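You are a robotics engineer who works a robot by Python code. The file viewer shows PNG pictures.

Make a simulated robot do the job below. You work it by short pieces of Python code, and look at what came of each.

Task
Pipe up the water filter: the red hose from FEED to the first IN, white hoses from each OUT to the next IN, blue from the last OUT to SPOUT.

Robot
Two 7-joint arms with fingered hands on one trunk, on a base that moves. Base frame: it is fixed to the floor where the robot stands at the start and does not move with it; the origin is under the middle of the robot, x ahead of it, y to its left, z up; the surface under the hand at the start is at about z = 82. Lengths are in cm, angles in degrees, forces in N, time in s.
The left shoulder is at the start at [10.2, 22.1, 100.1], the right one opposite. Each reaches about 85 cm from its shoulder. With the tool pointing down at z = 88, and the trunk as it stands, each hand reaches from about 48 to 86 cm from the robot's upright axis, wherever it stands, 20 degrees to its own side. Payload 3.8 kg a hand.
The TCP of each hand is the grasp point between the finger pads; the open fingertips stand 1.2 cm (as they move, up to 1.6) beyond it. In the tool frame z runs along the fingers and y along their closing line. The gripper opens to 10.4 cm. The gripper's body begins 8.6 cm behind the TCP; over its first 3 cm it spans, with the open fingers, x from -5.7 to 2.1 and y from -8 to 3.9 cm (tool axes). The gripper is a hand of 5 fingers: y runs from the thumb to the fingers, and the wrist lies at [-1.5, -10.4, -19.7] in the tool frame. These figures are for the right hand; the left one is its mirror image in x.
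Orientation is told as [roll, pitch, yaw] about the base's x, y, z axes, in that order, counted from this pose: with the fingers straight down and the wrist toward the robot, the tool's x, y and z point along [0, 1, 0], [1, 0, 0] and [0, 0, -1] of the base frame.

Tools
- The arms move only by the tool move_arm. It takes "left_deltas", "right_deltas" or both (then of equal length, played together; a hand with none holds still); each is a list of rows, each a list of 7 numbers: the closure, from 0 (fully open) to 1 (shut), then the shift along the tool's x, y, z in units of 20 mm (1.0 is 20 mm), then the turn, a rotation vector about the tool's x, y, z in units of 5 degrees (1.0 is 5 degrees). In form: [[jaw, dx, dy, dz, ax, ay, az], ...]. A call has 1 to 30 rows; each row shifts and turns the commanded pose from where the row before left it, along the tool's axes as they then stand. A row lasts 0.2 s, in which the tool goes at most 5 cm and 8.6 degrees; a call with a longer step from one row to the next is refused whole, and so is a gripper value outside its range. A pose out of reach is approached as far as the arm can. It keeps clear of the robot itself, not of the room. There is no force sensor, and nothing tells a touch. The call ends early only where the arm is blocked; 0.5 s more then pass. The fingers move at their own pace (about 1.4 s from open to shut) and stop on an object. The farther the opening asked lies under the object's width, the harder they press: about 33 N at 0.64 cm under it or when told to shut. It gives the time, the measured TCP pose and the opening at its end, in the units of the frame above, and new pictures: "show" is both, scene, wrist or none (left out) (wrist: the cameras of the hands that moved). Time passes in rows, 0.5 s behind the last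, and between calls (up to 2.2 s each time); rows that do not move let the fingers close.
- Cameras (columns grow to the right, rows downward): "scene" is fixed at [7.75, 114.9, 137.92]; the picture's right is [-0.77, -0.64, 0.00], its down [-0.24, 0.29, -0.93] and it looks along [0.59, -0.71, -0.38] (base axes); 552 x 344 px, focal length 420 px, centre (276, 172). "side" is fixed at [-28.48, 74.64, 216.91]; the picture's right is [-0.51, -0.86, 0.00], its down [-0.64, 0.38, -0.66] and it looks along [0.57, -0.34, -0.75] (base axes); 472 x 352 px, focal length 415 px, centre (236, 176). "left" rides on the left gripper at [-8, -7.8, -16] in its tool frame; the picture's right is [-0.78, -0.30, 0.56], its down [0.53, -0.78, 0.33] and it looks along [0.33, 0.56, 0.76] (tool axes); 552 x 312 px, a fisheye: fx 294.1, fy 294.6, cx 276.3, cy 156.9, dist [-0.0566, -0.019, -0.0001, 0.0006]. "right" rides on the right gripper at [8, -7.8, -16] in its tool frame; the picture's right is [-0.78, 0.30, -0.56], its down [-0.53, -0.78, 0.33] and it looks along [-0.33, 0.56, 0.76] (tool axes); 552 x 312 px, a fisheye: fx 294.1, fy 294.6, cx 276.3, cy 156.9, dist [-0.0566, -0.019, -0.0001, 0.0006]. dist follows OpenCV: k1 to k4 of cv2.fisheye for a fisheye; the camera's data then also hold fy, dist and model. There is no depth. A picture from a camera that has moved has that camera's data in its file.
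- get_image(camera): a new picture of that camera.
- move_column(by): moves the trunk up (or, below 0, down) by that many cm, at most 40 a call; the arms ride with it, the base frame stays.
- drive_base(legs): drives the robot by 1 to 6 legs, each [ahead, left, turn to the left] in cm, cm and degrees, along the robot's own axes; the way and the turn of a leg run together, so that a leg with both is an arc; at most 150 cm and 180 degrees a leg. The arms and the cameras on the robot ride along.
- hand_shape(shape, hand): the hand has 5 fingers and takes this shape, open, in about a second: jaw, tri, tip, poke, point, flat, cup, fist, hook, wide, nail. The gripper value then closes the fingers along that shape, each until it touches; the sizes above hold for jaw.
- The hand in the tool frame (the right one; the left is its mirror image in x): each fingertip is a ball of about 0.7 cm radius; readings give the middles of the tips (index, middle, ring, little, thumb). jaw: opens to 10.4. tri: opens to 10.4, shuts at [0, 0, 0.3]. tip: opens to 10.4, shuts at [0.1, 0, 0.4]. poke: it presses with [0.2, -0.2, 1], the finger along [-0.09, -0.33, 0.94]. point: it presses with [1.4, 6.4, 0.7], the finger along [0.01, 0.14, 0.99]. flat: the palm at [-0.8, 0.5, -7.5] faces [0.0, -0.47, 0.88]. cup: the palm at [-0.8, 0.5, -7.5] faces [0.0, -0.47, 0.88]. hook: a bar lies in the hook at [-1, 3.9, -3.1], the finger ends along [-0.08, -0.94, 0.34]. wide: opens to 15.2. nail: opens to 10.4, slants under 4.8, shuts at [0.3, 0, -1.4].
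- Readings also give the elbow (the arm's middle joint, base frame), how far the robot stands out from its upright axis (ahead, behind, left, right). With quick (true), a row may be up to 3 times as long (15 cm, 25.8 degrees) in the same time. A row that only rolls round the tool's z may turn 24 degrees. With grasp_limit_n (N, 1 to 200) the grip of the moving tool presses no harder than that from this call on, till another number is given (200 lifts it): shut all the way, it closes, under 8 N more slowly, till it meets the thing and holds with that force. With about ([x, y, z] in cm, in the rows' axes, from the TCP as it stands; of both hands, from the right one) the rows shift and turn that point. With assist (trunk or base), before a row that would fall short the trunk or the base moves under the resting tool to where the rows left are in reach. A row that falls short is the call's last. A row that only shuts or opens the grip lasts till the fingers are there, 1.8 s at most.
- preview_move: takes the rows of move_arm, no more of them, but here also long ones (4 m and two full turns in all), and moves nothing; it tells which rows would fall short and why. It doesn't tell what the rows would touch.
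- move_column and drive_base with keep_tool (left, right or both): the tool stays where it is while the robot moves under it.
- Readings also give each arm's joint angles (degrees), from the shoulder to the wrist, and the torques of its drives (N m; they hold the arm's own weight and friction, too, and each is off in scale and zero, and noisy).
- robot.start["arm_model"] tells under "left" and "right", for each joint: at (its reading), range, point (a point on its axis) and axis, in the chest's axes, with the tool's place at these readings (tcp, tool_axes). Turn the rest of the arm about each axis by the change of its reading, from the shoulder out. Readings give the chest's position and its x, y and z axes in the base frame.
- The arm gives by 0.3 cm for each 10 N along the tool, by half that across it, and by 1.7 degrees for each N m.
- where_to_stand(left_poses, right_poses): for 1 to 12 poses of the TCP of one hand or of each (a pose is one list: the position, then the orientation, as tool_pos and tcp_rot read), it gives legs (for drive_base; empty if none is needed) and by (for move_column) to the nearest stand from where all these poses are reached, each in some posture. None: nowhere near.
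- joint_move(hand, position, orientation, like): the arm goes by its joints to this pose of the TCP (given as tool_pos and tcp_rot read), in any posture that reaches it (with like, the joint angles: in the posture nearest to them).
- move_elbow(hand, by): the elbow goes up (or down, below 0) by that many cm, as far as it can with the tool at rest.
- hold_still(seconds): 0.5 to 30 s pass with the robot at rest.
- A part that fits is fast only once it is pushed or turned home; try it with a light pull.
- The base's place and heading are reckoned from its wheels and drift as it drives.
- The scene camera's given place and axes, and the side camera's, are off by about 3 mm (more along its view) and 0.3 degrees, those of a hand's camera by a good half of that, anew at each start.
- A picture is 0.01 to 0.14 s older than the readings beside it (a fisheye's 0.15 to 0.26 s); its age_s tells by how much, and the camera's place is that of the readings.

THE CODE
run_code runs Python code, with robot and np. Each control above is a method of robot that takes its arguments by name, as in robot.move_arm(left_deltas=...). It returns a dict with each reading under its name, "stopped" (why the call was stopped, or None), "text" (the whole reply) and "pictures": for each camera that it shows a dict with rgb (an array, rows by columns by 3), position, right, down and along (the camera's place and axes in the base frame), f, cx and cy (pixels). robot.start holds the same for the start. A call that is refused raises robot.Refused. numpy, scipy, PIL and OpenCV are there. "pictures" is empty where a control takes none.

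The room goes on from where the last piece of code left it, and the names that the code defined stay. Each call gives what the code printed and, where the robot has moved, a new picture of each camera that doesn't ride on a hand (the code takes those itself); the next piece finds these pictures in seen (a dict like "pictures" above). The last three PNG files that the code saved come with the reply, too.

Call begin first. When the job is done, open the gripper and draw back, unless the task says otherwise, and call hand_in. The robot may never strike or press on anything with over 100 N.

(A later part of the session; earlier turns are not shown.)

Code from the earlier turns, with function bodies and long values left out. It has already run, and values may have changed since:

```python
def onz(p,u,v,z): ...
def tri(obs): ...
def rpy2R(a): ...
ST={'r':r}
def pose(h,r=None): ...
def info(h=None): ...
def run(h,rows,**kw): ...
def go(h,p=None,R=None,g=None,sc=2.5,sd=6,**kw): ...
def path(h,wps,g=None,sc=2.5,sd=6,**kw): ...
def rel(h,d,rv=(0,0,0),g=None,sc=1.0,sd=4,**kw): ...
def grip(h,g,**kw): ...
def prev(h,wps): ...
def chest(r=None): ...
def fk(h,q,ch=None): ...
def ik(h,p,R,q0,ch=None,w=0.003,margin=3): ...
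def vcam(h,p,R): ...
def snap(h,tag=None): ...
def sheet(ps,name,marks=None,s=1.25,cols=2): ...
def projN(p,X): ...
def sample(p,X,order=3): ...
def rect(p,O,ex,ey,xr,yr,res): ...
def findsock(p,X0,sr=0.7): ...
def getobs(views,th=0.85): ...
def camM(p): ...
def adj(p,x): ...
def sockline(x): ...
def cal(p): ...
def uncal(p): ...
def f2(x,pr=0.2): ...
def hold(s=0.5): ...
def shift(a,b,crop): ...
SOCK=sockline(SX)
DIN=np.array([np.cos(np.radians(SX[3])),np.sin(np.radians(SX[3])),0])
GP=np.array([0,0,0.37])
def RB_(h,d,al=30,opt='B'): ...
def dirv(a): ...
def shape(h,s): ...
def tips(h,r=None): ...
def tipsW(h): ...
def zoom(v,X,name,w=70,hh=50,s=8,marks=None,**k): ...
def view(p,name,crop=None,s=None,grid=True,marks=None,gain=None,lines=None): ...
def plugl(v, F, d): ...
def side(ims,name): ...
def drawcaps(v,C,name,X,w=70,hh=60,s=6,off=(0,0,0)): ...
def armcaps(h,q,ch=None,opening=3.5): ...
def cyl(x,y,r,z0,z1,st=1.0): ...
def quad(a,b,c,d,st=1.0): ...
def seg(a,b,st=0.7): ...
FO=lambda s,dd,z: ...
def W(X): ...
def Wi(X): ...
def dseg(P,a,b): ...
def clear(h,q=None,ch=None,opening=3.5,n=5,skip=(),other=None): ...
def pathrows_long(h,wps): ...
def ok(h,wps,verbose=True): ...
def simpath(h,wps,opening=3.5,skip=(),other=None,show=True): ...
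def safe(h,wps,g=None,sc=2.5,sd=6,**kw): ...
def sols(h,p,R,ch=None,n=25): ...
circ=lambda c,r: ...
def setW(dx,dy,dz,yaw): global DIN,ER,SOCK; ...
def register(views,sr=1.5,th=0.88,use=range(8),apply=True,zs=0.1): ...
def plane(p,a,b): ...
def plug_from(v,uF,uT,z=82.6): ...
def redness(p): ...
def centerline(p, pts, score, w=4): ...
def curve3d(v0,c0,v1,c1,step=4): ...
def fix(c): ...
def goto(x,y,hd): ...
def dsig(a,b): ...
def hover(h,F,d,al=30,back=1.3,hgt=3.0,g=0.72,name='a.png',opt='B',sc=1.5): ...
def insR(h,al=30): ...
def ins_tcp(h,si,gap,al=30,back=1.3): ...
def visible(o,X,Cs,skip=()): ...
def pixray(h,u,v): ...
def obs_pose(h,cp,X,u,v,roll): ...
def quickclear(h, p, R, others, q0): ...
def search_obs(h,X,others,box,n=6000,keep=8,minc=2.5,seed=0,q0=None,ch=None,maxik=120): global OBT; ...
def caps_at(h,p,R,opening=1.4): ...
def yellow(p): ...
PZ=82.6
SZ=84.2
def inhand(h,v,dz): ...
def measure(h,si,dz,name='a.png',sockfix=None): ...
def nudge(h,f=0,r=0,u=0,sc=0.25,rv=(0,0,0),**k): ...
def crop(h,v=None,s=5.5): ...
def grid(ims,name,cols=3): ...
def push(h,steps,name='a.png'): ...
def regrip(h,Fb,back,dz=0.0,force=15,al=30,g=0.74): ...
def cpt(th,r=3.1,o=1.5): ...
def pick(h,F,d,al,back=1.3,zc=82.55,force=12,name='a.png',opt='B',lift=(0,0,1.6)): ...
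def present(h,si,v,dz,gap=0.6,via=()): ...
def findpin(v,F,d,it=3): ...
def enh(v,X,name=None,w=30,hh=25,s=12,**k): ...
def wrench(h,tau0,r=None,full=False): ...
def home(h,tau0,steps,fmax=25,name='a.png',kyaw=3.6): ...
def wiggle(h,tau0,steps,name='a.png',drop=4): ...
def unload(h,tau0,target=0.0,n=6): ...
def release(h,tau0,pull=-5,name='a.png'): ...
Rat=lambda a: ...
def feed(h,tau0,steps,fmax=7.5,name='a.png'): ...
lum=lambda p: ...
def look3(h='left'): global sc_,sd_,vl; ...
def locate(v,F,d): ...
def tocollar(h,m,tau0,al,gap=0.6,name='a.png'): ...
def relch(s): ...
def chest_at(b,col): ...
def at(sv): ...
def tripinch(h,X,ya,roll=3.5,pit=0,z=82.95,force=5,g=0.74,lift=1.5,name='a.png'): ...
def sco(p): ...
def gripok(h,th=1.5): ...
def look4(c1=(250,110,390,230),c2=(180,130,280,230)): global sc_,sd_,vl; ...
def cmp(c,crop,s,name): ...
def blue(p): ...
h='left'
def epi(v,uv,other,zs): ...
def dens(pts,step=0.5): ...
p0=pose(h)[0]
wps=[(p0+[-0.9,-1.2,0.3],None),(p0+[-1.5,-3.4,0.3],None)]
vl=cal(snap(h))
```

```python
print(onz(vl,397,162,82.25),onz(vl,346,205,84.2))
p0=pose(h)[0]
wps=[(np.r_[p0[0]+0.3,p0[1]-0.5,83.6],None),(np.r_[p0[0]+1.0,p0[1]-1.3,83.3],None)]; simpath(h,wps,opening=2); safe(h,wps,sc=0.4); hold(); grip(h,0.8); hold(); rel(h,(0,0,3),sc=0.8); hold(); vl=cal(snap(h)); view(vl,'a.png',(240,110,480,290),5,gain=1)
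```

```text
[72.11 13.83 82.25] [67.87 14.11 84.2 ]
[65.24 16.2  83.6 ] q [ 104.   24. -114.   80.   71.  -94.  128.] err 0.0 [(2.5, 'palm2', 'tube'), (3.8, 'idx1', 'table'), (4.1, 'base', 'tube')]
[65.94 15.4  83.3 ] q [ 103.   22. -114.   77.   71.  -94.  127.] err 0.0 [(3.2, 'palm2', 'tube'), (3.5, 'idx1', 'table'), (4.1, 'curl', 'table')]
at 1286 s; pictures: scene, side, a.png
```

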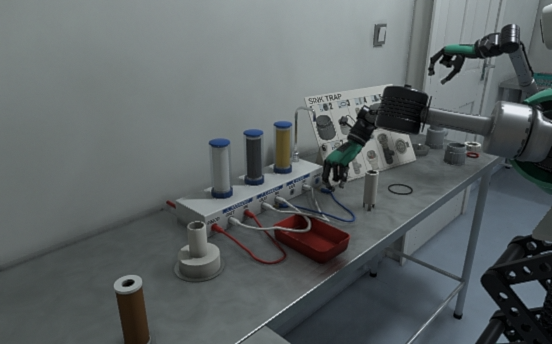

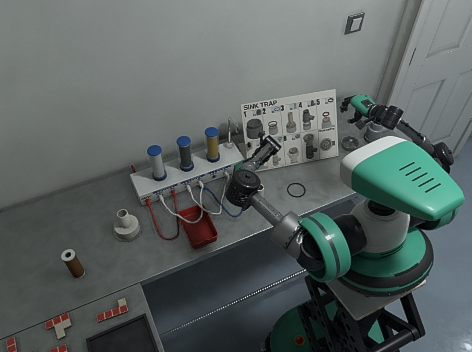

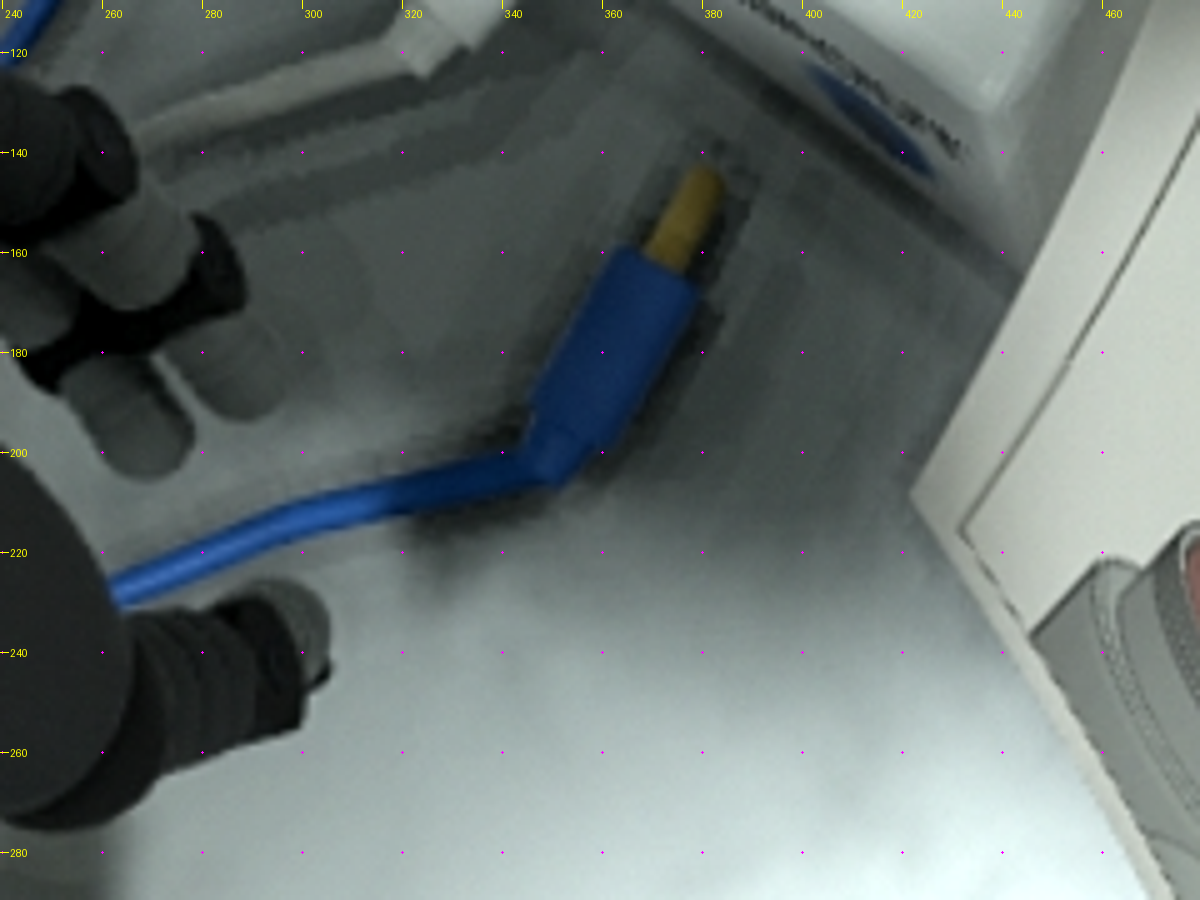

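```python
F,d=locate(vl,onz(vl,373,163,PZ),dirv(10))
ya=np.degrees(np.arctan2(d[1],d[0]))
S7=np.r_[SOCK[7][:2],SZ]
for al in (22,26,30):
    print('al',al)
    R1=RB_(h,dirv(ya-2),al); R2=RB_(h,DIN,al)
    simpath(h,[(F-1.25*d-R1@GP+[0,0,3],R1),(F-1.25*d-R1@GP,R1),(S7-DIN*3.6-R2@GP,R2),(S7-DIN*2.3-R2@GP,R2)],opening=2.6)
```

```text
F [72.08 14.   82.6 ] dir 7.0
al 22
[70.7  13.84 85.94] q [ 102.   16. -113.   70.   67.  -96.  162.] err 0.0 [(3.2, 'th2', 'box'), (3.2, 'th2', 'card'), (4.0, 'idx2', 'box'), (4.2, 'palm2', 'tube')]
[70.7  13.84 82.94] q [  99.   15. -114.   68.   65.  -94.  163.] err 0.0 [(2.1, 'th2', 'card'), (2.3, 'curl', 'table'), (3.0, 'idx1', 'table')]
[71.38 12.25 84.54] q [ 102.   16. -114.   72.   63.  -91.  157.] err 0.0 [(1.4, 'th2', 'card'), (2.8, 'th2', 'box'), (2.9, 'idx2', 'box')]
[72.68 12.15 84.54] q [ 101.   15. -114.   68.   63.  -89.  155.] err 0.0 [(0.7, 'th2', 'card'), (1.5, 'th2', 'box'), (1.6, 'idx2', 'box')]
al 26
[70.68 13.84 85.93] q [ 102.   17. -113.   73.   64.  -96.  166.] err 0.0 [(3.2, 'th2', 'box'), (3.2, 'th2', 'card'), (3.9, 'palm2', 'tube'), (4.0, 'idx2', 'box')]
[70.68 13.84 82.93] q [  99.   16. -114.   71.   62.  -94.  168.] err 0.0 [(1.9, 'curl', 'table'), (2.1, 'th2', 'card'), (2.9, 'idx1', 'table')]
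[71.36 12.26 84.53] q [ 102.   18. -115.   76.   60.  -90.  162.] err 0.0 [(1.4, 'th2', 'card'), (2.8, 'th2', 'box'), (2.9, 'idx2', 'box')]
[72.66 12.15 84.53] q [ 101.   16. -115.   72.   60.  -89.  160.] err 0.0 [(0.7, 'th2', 'card'), (1.5, 'th2', 'box'), (1.6, 'idx2', 'box')]
al 30
[70.66 13.84 85.92] q [  98.   19. -108.   76.   55.  -99.  169.] err 0.0 [(3.2, 'th2', 'box'), (3.2, 'th2', 'card'), (3.5, 'palm2', 'tube'), (4.0, 'idx2', 'box')]
[70.66 13.84 82.92] q [  93.   19. -106.   74.   51.  -98.  169.] err 0.0 [(1.5, 'curl', 'table'), (2.1, 'th2', 'card'), (2.8, 'idx1', 'table')]
[71.34 12.26 84.52] q [  95.   21. -106.   79.   49.  -94.  163.] err 0.0 [(1.4, 'th2', 'card'), (2.8, 'th2', 'box'), (2.9, 'idx2', 'box')]
[72.63 12.15 84.52] q [  95.   19. -106.   75.   49.  -93.  161.] err 0.0 [(0.7, 'th2', 'card'), (1.5, 'th2', 'box'), (1.6, 'idx2', 'box')]
at 1286 s; pictures: none, as the robot has not moved
```

```python
al=24
wps=[((66,17,92),rpy2R((-8,0,75)))]; simpath(h,wps,opening=10.4); safe(h,wps,sc=1.5); shape(h,'tip'); grip(h,0.72)
R1=RB_(h,dirv(ya-2),al); wps=[(F-1.25*d-R1@GP+[-1.0,0.5,6],R1)]; simpath(h,wps,opening=2.8); safe(h,wps,sc=1.5,sd=4)
v=hover(h,F,dirv(ya-2),al,1.25,hgt=2); F,d=locate(v,F,d); print(ST['r']['left_joint angles'],clear(h,opening=2.8))
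```

```text
[66. 17. 92.] q [ 112.   31. -111.   90.   71.  -98.  139.] err 0.0 [(5.9, 'curl2', 'tube'), (6.3, 'curl', 'tube'), (6.6, 'palm2', 'tube')]
[69.69 14.34 88.94] q [ 106.   20. -112.   77.   67.  -99.  165.] err 0.0 [(4.0, 'palm2', 'tube'), (4.3, 'th2', 'box'), (5.1, 'idx2', 'box'), (5.2, 'curl2', 'tube')]
[70.69 13.88 84.94] q [ 101.   17. -113.   71.   64.  -96.  164.] err 0.0 [(2.8, 'th2', 'card'), (3.2, 'th2', 'box'), (4.0, 'idx2', 'box')]
[70.69 13.88 82.94] q [  99.   16. -113.   70.   64.  -94.  165.] err 0.0 [(2.0, 'th2', 'card'), (2.1, 'curl', 'table'), (3.0, 'idx1', 'table')]
F [72.2  14.02 82.6 ] dir 6.5
[101.1, 16.4, -113.0, 71.2, 64.6, -95.7, 165.0] [(2.9, 'th2', 'card'), (3.3, 'th2', 'box'), (4.1, 'idx2', 'box'), (4.1, 'th1', 'box'), (4.1, 'th1', 'card')]
at 1293 s; pictures: scene, side, a.png
```

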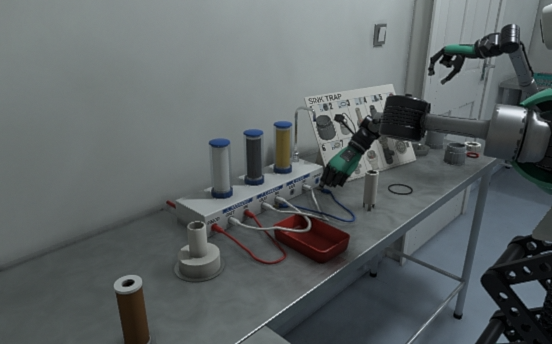

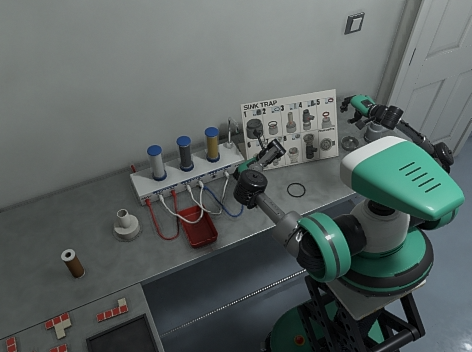

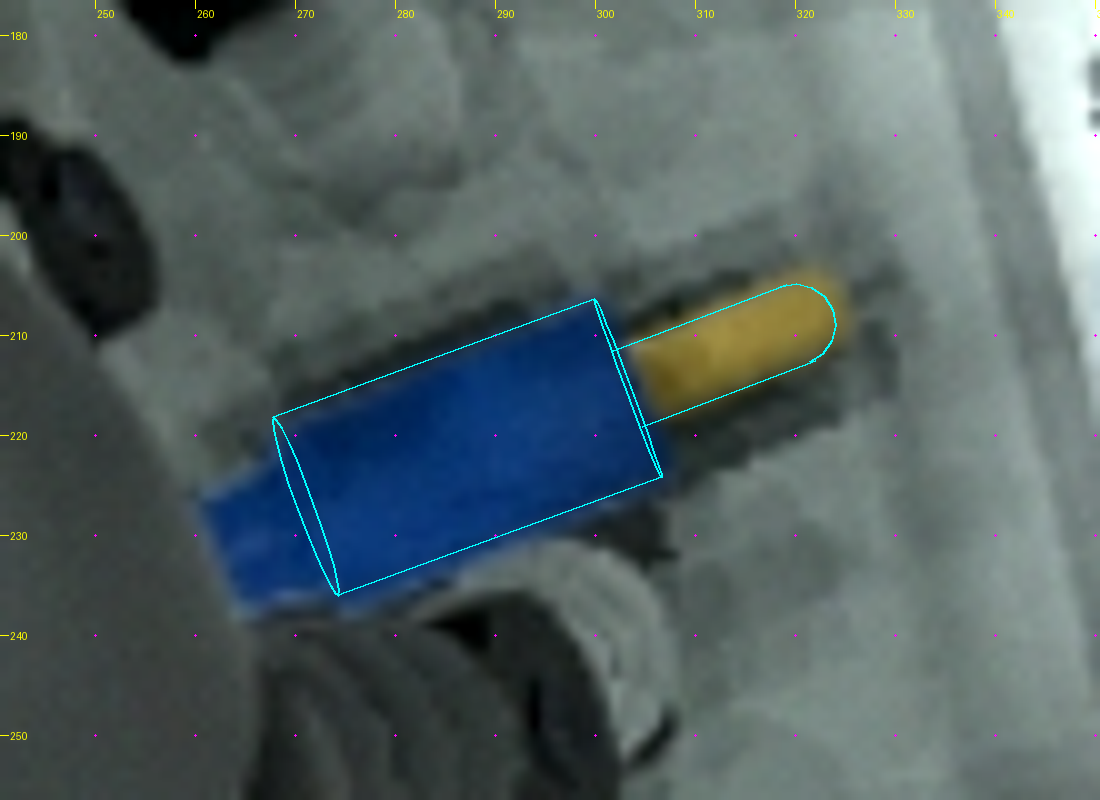

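```python
ya=6.5; d1=dirv(ya-2); pc=F-1.25*d
vv=pick(h,pc+1.25*d1,d1,al,back=1.25,zc=82.68,force=10,lift=(0,0,1.6)); print(ST['r']['left_joint angles'])
```

```text
tgt [70.81 13.86 83.02] at [70.7  13.87 83.16] tips [70.75 16.03 82.74 70.98 11.57 82.89]
w 0.95 [-0.09  1.09  0.39 -0.06 -1.39  0.31] [70.65 13.71 83.23]
w 0.62 [-0.15  1.14  0.46  0.02 -1.34  0.33] [70.68 13.79 84.49]
[101.2, 16.1, -114.0, 71.0, 64.9, -94.8, 164.6]
at 1300 s; pictures: scene, side, a.png
```

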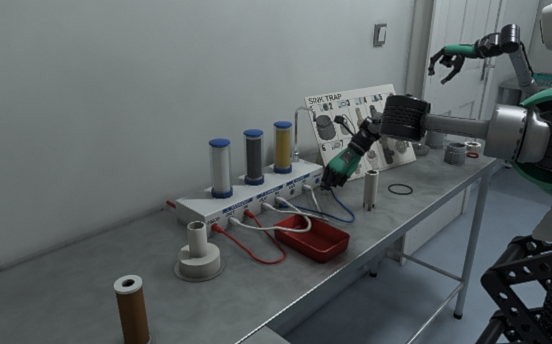

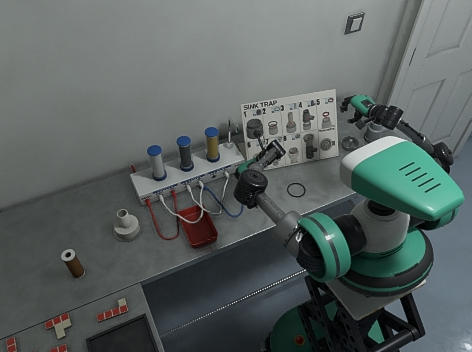

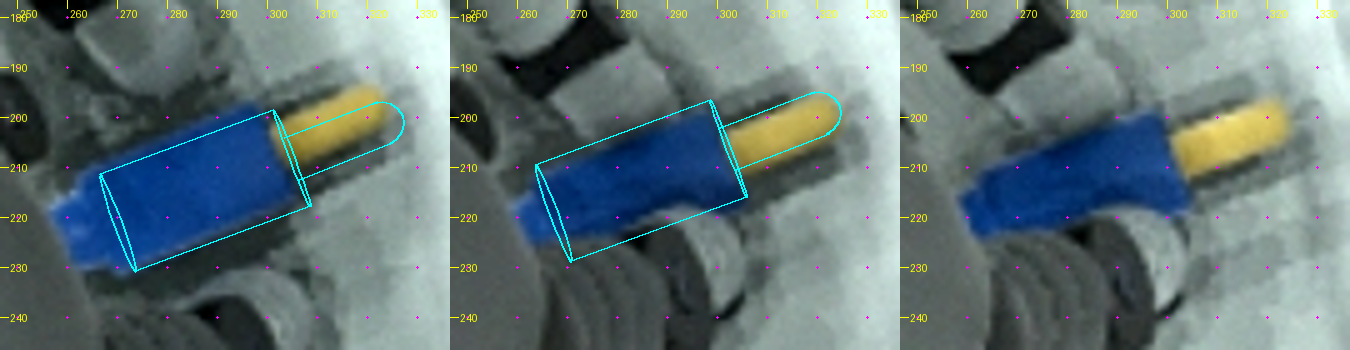

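```python
m=present(h,7,vv[2],0.6,gap=0.6); print(pose(h)[0],tips(h)[[0,4]].ravel(),clear(h,opening=1.2))
```

```text
yaw -8.4 (array([-2.27,  0.03,  1.67]), array([-0.91, -0.02,  0.41]))
tip gap 0.65 right -0.09 up -0.11 yaw 2.2 sockscore 0.87 [0.12 0.06 0.  ] w 0.61 pin px [320.46 200.02] [302.79 207.37]
[71.38 12.31 84.69] [-0.15  1.14  0.46 -0.19 -1.29  0.42] [(1.8, 'th2', 'card'), (2.7, 'th2', 'box'), (2.8, 'idx2', 'box'), (3.6, 'idx1', 'box'), (3.7, 'th1', 'card')]
at 1302 s; pictures: scene, side, a.png
```

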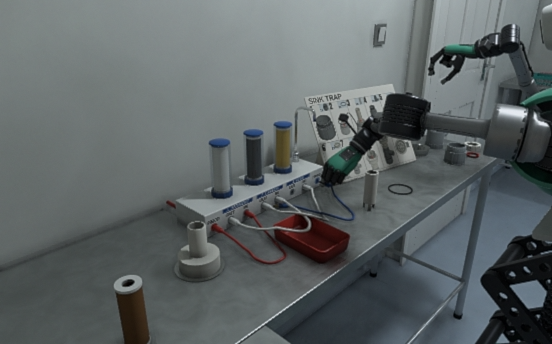

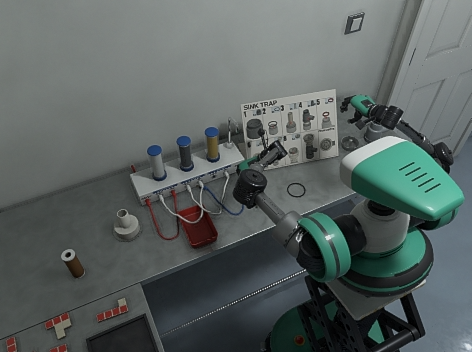

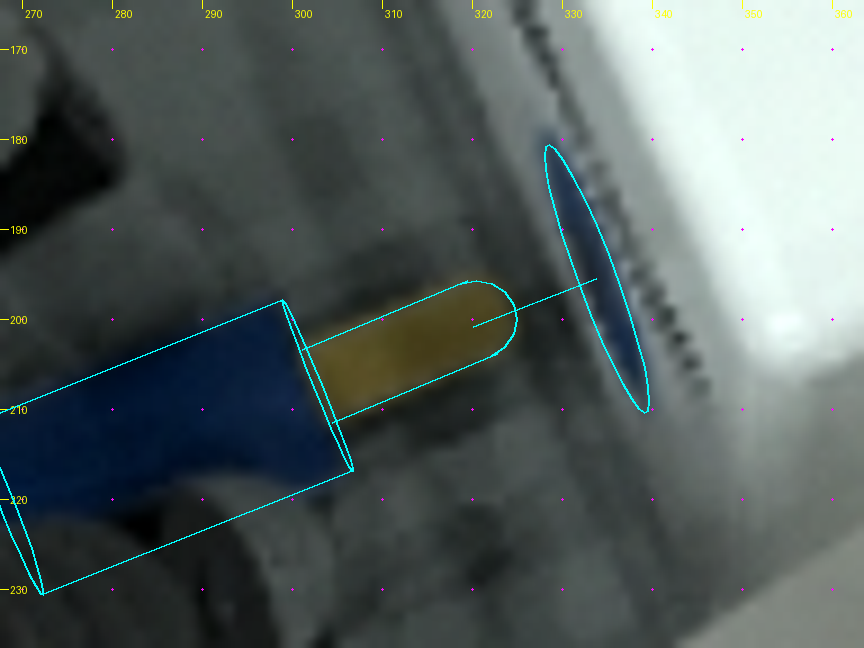

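```python
tau0=np.array(ST['r'][h+'_joint torques'])
feed(h,tau0,[(0.4,0.04,0.13),0.3,0.3,0.3,0.25,0.2,0.2,0.15],fmax=5.5)
```

```text
(0.4, 0.04, 0.13) moved 0.57 z 85.02 right -17.99 F [-0.1  0.1  0.2] w 0.61 [-0.15  1.14  0.46 -0.19 -1.29  0.42]
0.3 moved 0.84 z 85.08 right -18.04 F [ 0.1 -0.1 -0.1] w 0.61 [-0.15  1.14  0.46 -0.23 -1.31  0.41]
0.3 moved 1.06 z 85.06 right -17.88 F [ 0.6 -0.6 -0.3] w 0.61 [-0.15  1.14  0.46 -0.23 -1.31  0.41]
0.3 moved 1.24 z 84.84 right -17.93 F [ 2.8  0.4 -0.2] w 0.62 [-0.07  1.2   0.48 -0.17 -1.22  0.3 ]
0.25 moved 1.45 z 85.05 right -18.02 F [ 5.4  0.5 -0.3] w 0.62 [-0.24  1.18  0.5  -0.17 -1.22  0.3 ]
0.2 moved 1.75 z 85.02 right -18.03 F [ 3.7 -0.1 -0.2] w 0.63 [-0.24  1.18  0.5  -0.22 -1.14  0.34]
0.2 moved 1.85 z 84.82 right -18.07 F [ 6.  -0.3 -0.4] w 0.63 [-0.24  1.18  0.5  -0.19 -1.25  0.35]
at 1310 s; pictures: scene, side, a.png
```

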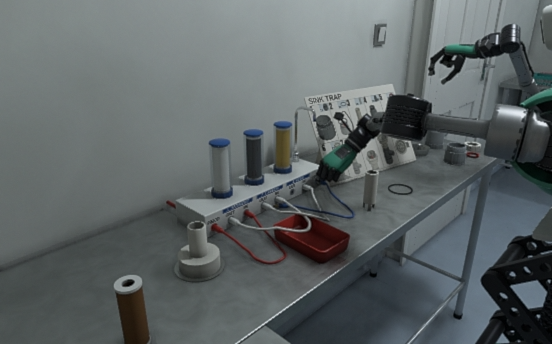

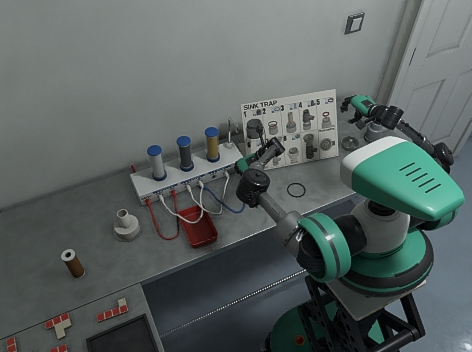

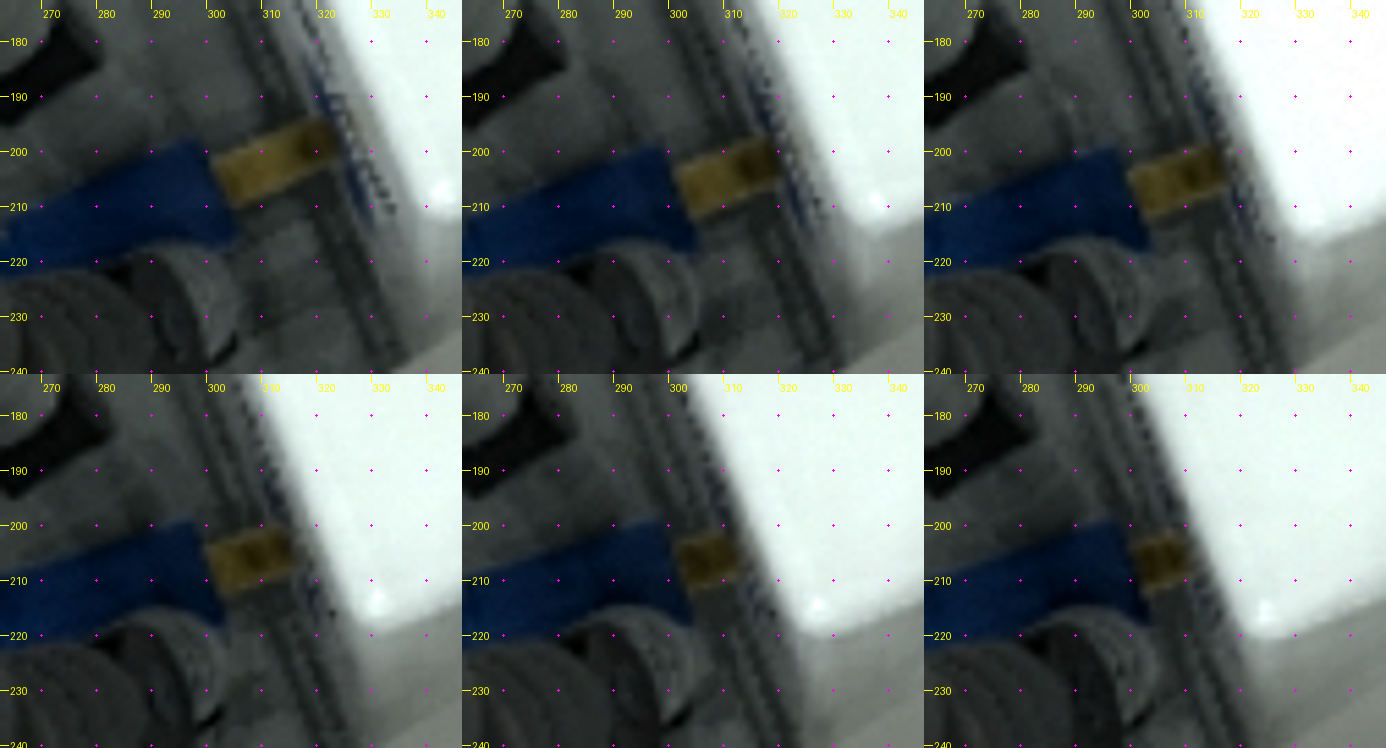

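```python
v=tocollar(h,m,tau0,al,gap=0.62); print(tips(h)[[0,4]].ravel(),pose(h)[0])
```

```text
[ 2.25 -0.31  0.02]
[71.37 12.33 84.49] q [ 102.   17. -114.   75.   61.  -91.  160.] err 0.0 [(1.4, 'th2', 'card'), (2.8, 'th2', 'box'), (2.9, 'idx2', 'box')]
[ 0.06 -0.03  0.06]
[-0.03  2.01  0.41 -0.09 -2.01  0.26] [71.43 12.3  84.55]
at 1316 s; pictures: scene, side, a.png
```

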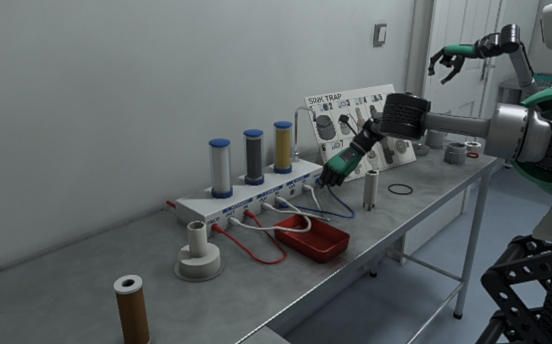

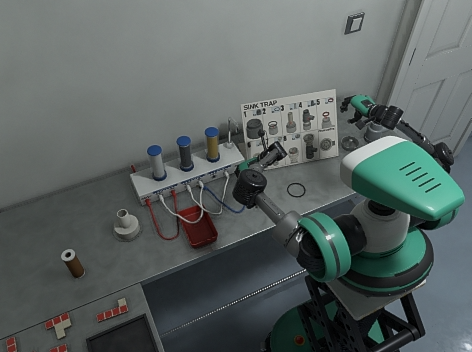

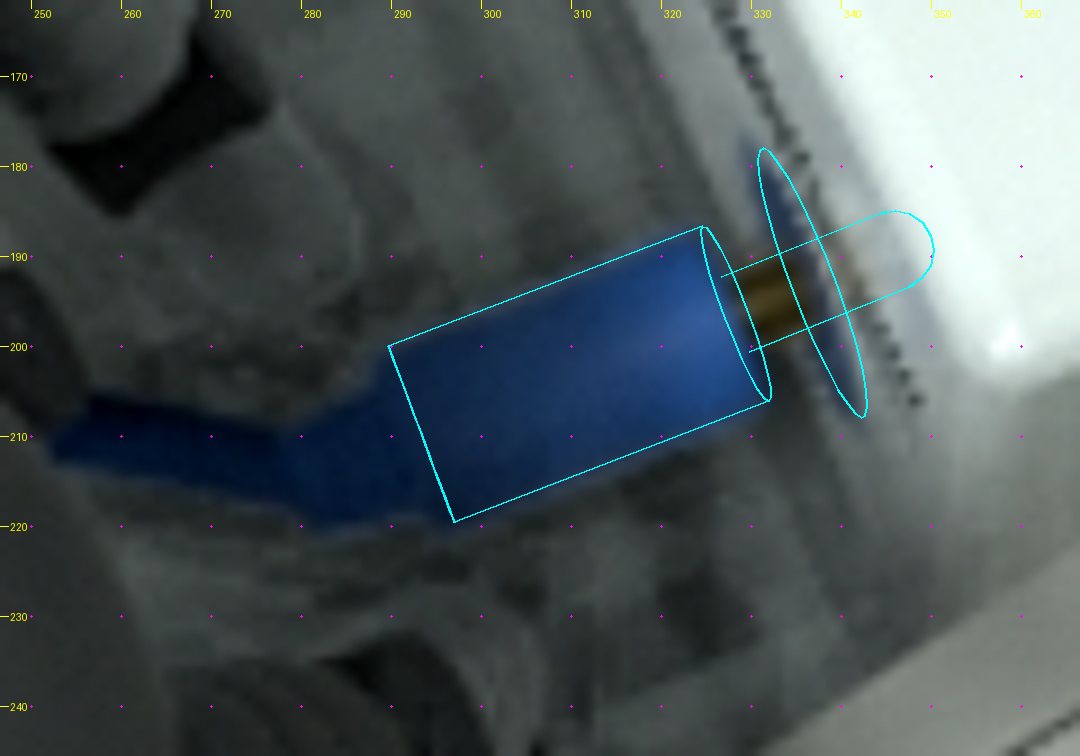

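```python
nudge(h,0.05,0.22,0.1); hold(); i0=crop(h); i0.save('b.png'); tau0=np.array(ST['r'][h+'_joint torques'])
grip(h,1.0,grasp_limit_n=18); hold(); print(wrench(h,tau0),tips(h)[[0,4]].ravel())
tot=home(h,tau0,[0.25]*7,fmax=20)
```

```text
[3.54 1.93 0.53] [-0.09  0.84  0.44  0.02 -1.01  0.21]
cmd [0.25 0.   0.   0.  ] moved 0.19 z 84.57 right -17.87 F [7.9 2.7 0.5] yaw [-23.6, 0.2, 84.6] w 0.39 [-0.09  0.84  0.44  0.02 -1.01  0.21]
cmd [0.5 0.  0.  0. ] moved 0.28 z 84.57 right -18.00 F [11.3  3.1  0.5] yaw [-23.7, -0.2, 83.7] w 0.39 [-0.09  0.84  0.44  0.02 -1.01  0.21]
cmd [0.75 0.   0.   0.  ] moved 0.63 z 84.73 right -17.99 F [9.6 3.4 0.5] yaw [-23.6, 0.2, 83.1] w 0.39 [-0.09  0.84  0.44  0.02 -1.01  0.21]
cmd [1. 0. 0. 0.] moved 0.63 z 84.59 right -18.03 F [11.6  3.4  1.1] yaw [-23.7, -0.1, 82.2] w 0.41 [-0.09  0.84  0.44  0.02 -1.01  0.21]
cmd [1.25 0.   0.   0.  ] moved 0.65 z 84.57 right -18.05 F [16.7  3.1  1. ] yaw [-23.5, -0.2, 81.2] w 0.41 [-0.09  0.84  0.44  0.02 -1.01  0.21]
cmd [1.5 0.  0.  0. ] moved 0.67 z 84.57 right -18.06 F [21.9  4.2  1. ] yaw [-23.4, -0.1, 80.4] w 0.41 [-0.09  0.84  0.44  0.02 -1.01  0.21]
at 1327 s; pictures: scene, side, b.png, a.png
```

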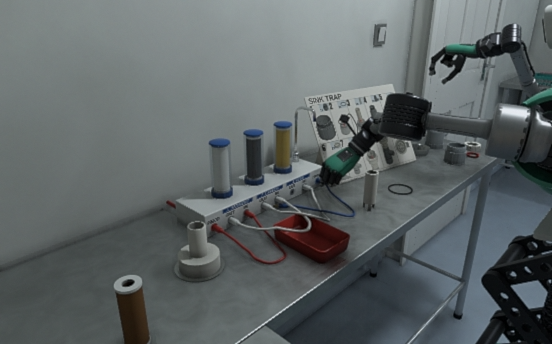

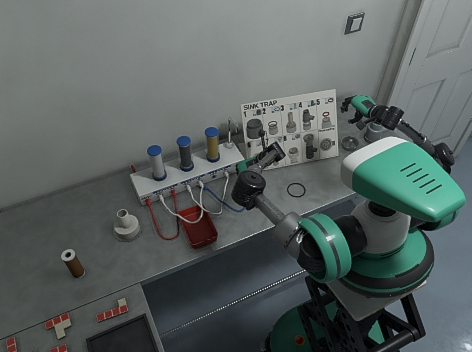

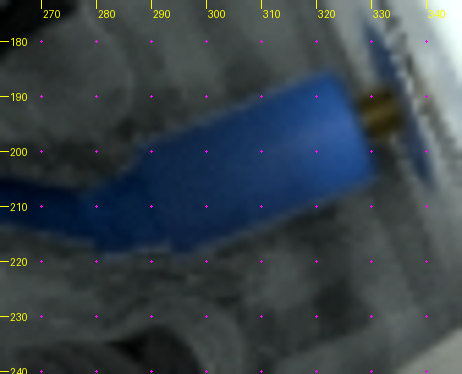

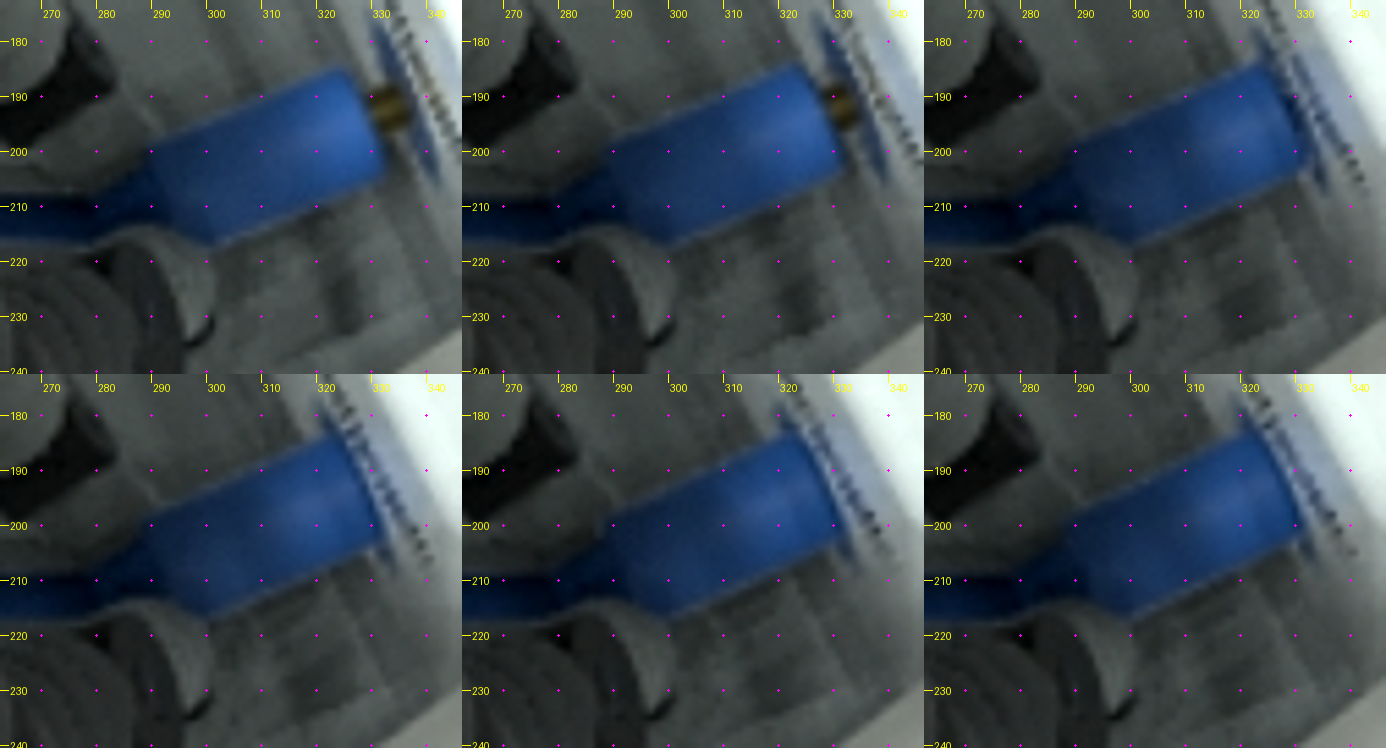

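```python
release(h,tau0,pull=-4.5); print(pose(h)[0],clear(h))
```

```text
F [0.1 0.  1.4] along 70.55
F [-3.9  0.   1.4] along 70.44
F [3.2 0.4 1.6] along 70.59
[71.65 12.33 87.13] [(2.2, 'idx2', 'box'), (2.2, 'th2', 'card'), (2.6, 'th2', 'box'), (3.4, 'idx1', 'box'), (4.7, 'curl', 'box')]
at 1336 s; pictures: scene, side, a.png
```

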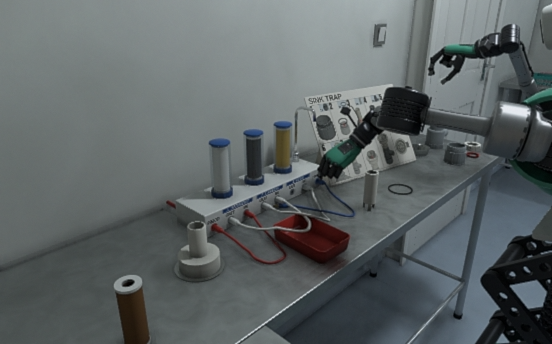

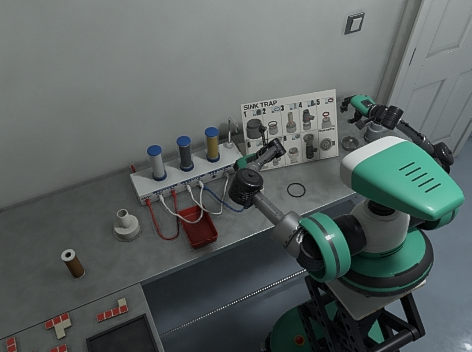

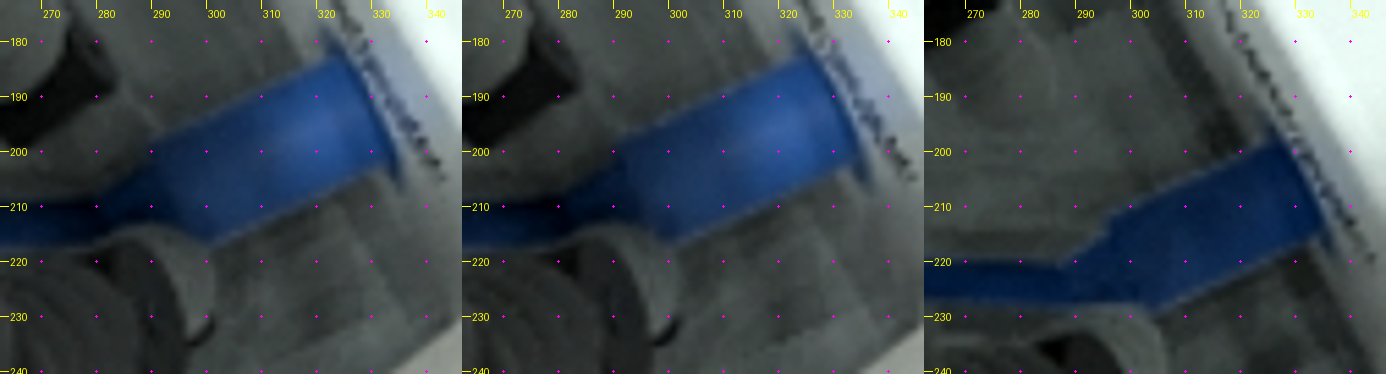

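```python
wps=[((69.5,14,93),None),((64,23,95),rpy2R((-14,-4,72)))]; simpath(h,wps,opening=2.8); safe(h,wps,sc=1.5,sd=4); shape(h,'tri'); grip(h,0.78); hold()
vl=cal(snap(h)); sc_=fix('scene'); view(vl,'a.png',(200,100,480,312),4.5,gain=1); view(sc_,'b.png',(265,175,365,230),13,gain=1)
```

```text
[69.5 14.  93. ] q [ 112.   27. -112.   89.   64.  -94.  155.] err 0.0 [(3.8, 'idx2', 'box'), (4.1, 'th2', 'box'), (4.9, 'th2', 'card'), (6.3, 'palm2', 'tube')]
[64. 23. 95.] q [ 121.   44. -116.  107.   64.  -97.  140.] err 0.0 [(6.5, 'th1', 'tube'), (6.6, 'curl2', 'tube'), (6.9, 'palm2', 'tube'), (7.1, 'curl', 'tube')]
at 1342 s; pictures: scene, side, a.png, b.png
```

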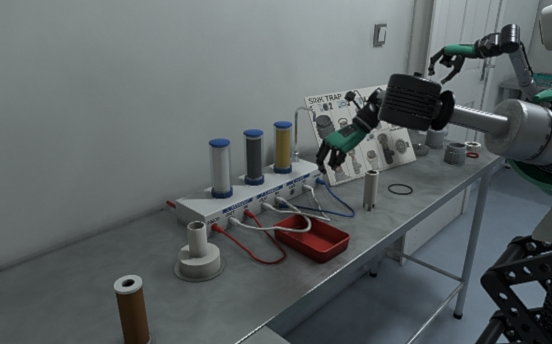

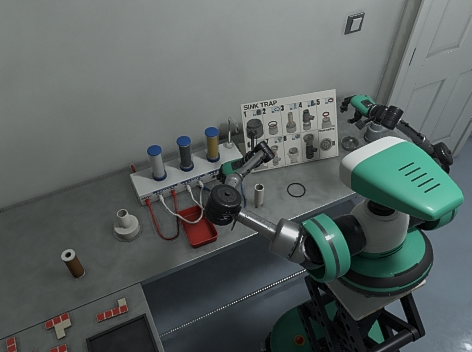

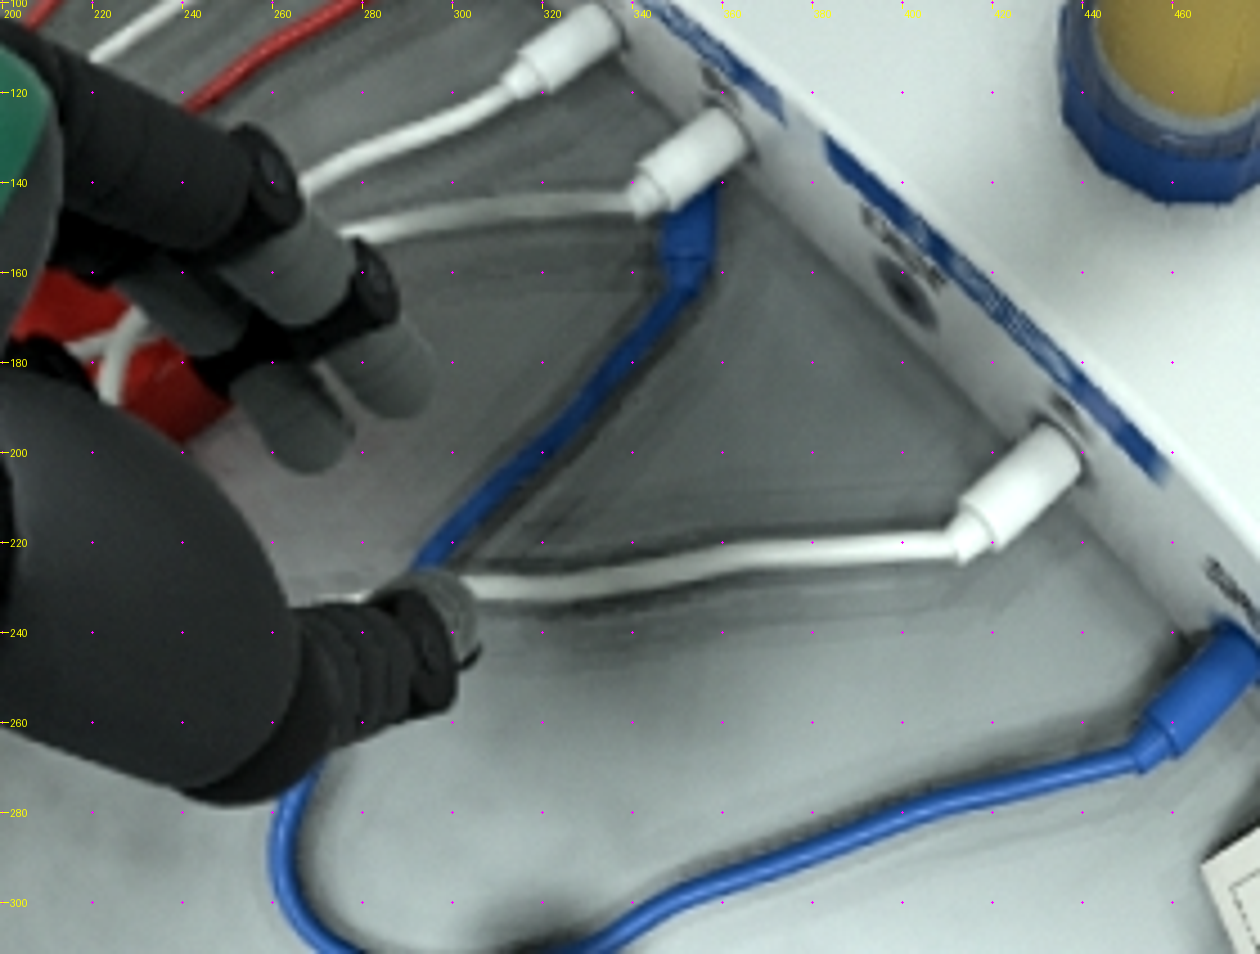

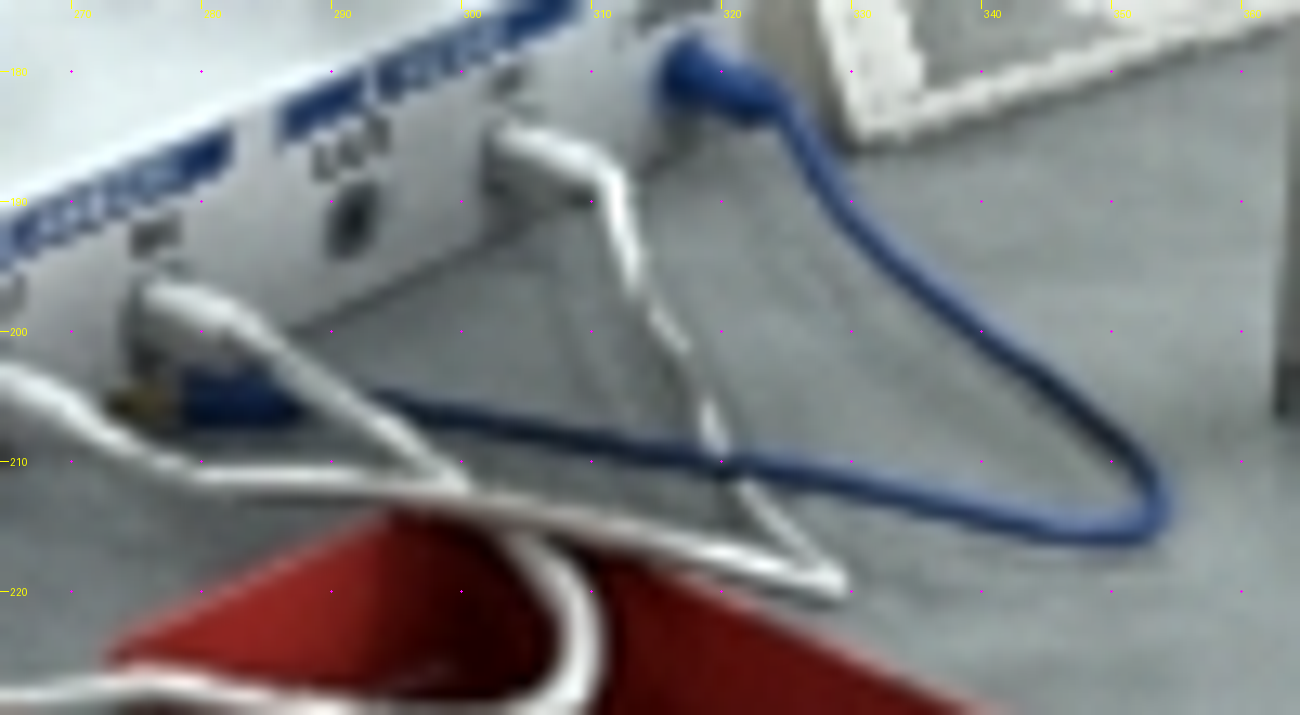

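```python
Ds=dens([(286,205.5),(295,205.8),(300,206.5),(305,207.7),(310,208.8),(320,210.3),(330,212),(340,214.6),(348,215.8)],0.25)
for uv in [(351,165),(340,178),(329,191),(318,201),(306,211),(296,222)]:
    best=min(((tri([(vl,*uv),(sc_,*q)]),tuple(q)) for q in Ds),key=lambda t:t[0][1][0]); print(uv,best[0],np.round(best[1],1), onz(vl,*uv,82.5))
Dw=dens([(311,188),(313,196),(316.5,201),(319,206.5),(320.5,210.5),(325,215.5),(329,219.3)],0.25)
for uv in [(410,221),(380,222),(350,226),(330,229.5),(308,230),(275,233)]:
    best=min(((tri([(vl,*uv),(sc_,*q)]),tuple(q)) for q in Dw),key=lambda t:t[0][1][0]); print('w',uv,best[0],np.round(best[1],1))
Dw=dens([(282,198.5),(290,204),(295,207.5),(300,211.5)],0.25)
for uv in [(338,144.5),(320,145),(300,148),(280,151.5)]:
    best=min(((tri([(vl,*uv),(sc_,*q)]),tuple(q)) for q in Dw),key=lambda t:t[0][1][0]); print('wA',uv,best[0],np.round(best[1],1))
print(onz(sc_,273,206,PZ),onz(vl,351.5,163,PZ),onz(vl,353.5,143,PZ))
```

```text
(351, 165) (array([72.98, 28.78, 82.38]), [0.07, 0.02]) [289.7 205.6] [72.96 28.72 82.5 ]
(340, 178) (array([70.91, 28.3 , 82.75]), [0.08, 0.02]) [296.5 206. ] [70.96 28.43 82.5 ]
(329, 191) (array([68.97, 27.95, 82.88]), [0.03, 0.0]) [302.6 207.1] [69.03 28.14 82.5 ]
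(318, 201) (array([67.33, 27.85, 83.03]), [0.05, 0.03]) [307.5 208.2] [67.36 28.12 82.5 ]
(306, 211) (array([65.62, 27.77, 83.26]), [0.02, 0.02]) [312.7 209.2] [65.63 28.16 82.5 ]
(296, 222) (array([64.05, 27.48, 83.42]), [0.16, 0.08]) [317.8 210. ] [64.   27.93 82.5 ]
w (410, 221) (array([72.4 , 18.79, 84.01]), [0.04, 0.02]) [311.5 189.9]
w (380, 222) (array([70.31, 21.05, 83.68]), [0.01, 0.01]) [312.8 195.3]
w (350, 226) (array([67.91, 22.97, 83.63]), [0.12, 0.05]) [315.7 199.9]
w (330, 229.5) (array([66.2 , 24.29, 83.26]), [0.02, 0.01]) [318.  204.3]
w (308, 230) (array([64.46, 25.95, 83.15]), [0.06, 0.04]) [319.7 208.5]
w (275, 233) (array([61.49, 28.21, 83.19]), [0.05, 0.03]) [324.1 214.5]
wA (338, 144.5) (array([73.18, 30.65, 84.59]), [0.11, 0.04]) [285.3 200.8]
wA (320, 145) (array([71.63, 31.83, 85.17]), [0.09, 0.04]) [286.9 201.9]
wA (300, 148) (array([69.72, 32.99, 85.62]), [0.04, 0.01]) [289.8 203.9]
wA (280, 151.5) (array([67.78, 34.13, 86.04]), [0.06, 0.01]) [292.9 206. ]
[76.26 32.42 82.6 ] [73.15 28.81 82.6 ] [75.19 30.62 82.6 ]
at 1342 s; pictures: none, as the robot has not moved
```

```python
for R_ in [(3.5,0,80),(0,0,85),(-5,0,88),(-5,-8,88),(-8,0,92)]:
    print(R_); simpath(h,[((67,27,89),rpy2R(R_)),((68.6,28,83.2),None),((67,25,85.5),None),((65,29,84),None)],opening=2)
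```

```text
(3.5, 0, 80)
[67. 27. 89.] q [ 111.   36. -116.   79.   75.  -98.  124.] err 0.0 [(3.1, 'cam', 'hous'), (3.6, 'cam', 'spout'), (4.5, 'strut', 'hous'), (8.1, 'th1', 'tube')]
[68.6 28.  83.2] q [ 104.   33. -117.   71.   73.  -91.  123.] err 0.0 [(1.1, 'cam', 'hous'), (2.4, 'strut', 'hous'), (3.4, 'idx1', 'table'), (3.6, 'cam', 'spout')]
[67.  25.  85.5] q [ 107.   32. -116.   76.   74.  -95.  127.] err 0.0 [(1.6, 'cam', 'spout'), (3.6, 'strut', 'spout'), (3.9, 'cam', 'hous')]
[65. 29. 84.] q [ 108.   40. -118.   84.   72.  -93.  128.] err 0.0 [(2.4, 'idx1', 'tray'), (2.7, 'idx2', 'tray'), (2.9, 'curl', 'tray')]
(0, 0, 85)
[67. 27. 89.] q [ 111.   36. -115.   80.   75.  -98.  131.] err 0.0 [(3.1, 'cam', 'hous'), (4.5, 'cam', 'spout'), (4.6, 'strut', 'hous'), (8.1, 'th1', 'tube')]
[68.6 28.  83.2] q [ 104.   33. -117.   72.   73.  -91.  130.] err 0.0 [(1.0, 'cam', 'hous'), (2.5, 'strut', 'hous'), (3.4, 'idx1', 'table'), (4.4, 'cam', 'spout')]
[67.  25.  85.5] q [ 107.   33. -116.   77.   74.  -96.  134.] err 0.0 [(2.4, 'cam', 'spout'), (3.7, 'cam', 'hous'), (4.4, 'strut', 'spout')]
[65. 29. 84.] q [ 107.   40. -118.   84.   72.  -94.  134.] err 0.0 [(2.2, 'idx1', 'tray'), (2.5, 'idx2', 'tray'), (2.9, 'curl', 'tray')]
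(-5, 0, 88)
[67. 27. 89.] q [ 111.   38. -116.   83.   73.  -97.  138.] err 0.0 [(4.2, 'cam', 'hous'), (5.6, 'cam', 'spout'), (5.6, 'strut', 'hous'), (8.0, 'th1', 'tube')]
[68.6 28.  83.2] q [ 105.   35. -117.   76.   71.  -91.  137.] err 0.0 [(1.9, 'cam', 'hous'), (3.4, 'idx1', 'table'), (3.4, 'strut', 'hous'), (5.2, 'cam', 'spout')]
[67.  25.  85.5] q [ 107.   34. -116.   81.   72.  -95.  141.] err 0.0 [(3.4, 'cam', 'spout'), (4.4, 'cam', 'hous'), (5.3, 'strut', 'spout')]
[65. 29. 84.] q [ 108.   42. -118.   88.   69.  -93.  141.] err 0.0 [(2.0, 'idx1', 'tray'), (2.4, 'idx2', 'tray'), (2.9, 'curl', 'tray')]
(-5, -8, 88)
[67. 27. 89.] q [ 111.   33. -118.   82.   70. -101.  140.] err 0.0 [(3.3, 'cam', 'spout'), (4.6, 'cam', 'hous'), (5.2, 'strut', 'spout'), (7.8, 'th1', 'tube')]
[68.6 28.  83.2] q [ 104.   30. -120.   74.   67.  -95.  139.] err 0.0 [(2.7, 'cam', 'hous'), (3.1, 'cam', 'spout'), (3.5, 'th1', 'table'), (5.0, 'strut', 'hous')]
[67.  25.  85.5] q [ 106.   29. -118.   79.   69. -100.  142.] err 0.0 [(1.9, 'cam', 'spout'), (3.8, 'strut', 'spout'), (5.2, 'palm2', 'tube')]
[65. 29. 84.] q [ 107.   37. -120.   86.   67.  -98.  144.] err 0.0 [(2.7, 'idx1', 'tray'), (2.9, 'idx2', 'tray'), (3.5, 'curl', 'tray')]
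(-8, 0, 92)
[67. 27. 89.] q [ 111.   38. -115.   84.   72.  -98.  143.] err 0.0 [(4.5, 'cam', 'hous'), (6.0, 'strut', 'hous'), (6.2, 'cam', 'spout'), (8.0, 'th1', 'tube')]
[68.6 28.  83.2] q [ 105.   35. -117.   76.   70.  -91.  143.] err 0.0 [(2.1, 'cam', 'hous'), (3.4, 'idx1', 'table'), (3.7, 'curl', 'table'), (4.5, 'strut', 'hous')]
[67.  25.  85.5] q [ 107.   34. -116.   82.   72.  -96.  146.] err 0.0 [(4.0, 'cam', 'spout'), (4.5, 'cam', 'hous'), (5.7, 'idx1', 'table')]
[65. 29. 84.] q [ 107.   42. -118.   88.   69.  -93.  147.] err 0.0 [(2.0, 'idx1', 'tray'), (2.3, 'idx2', 'tray'), (3.0, 'curl', 'tray')]
at 1342 s; pictures: none, as the robot has not moved
```

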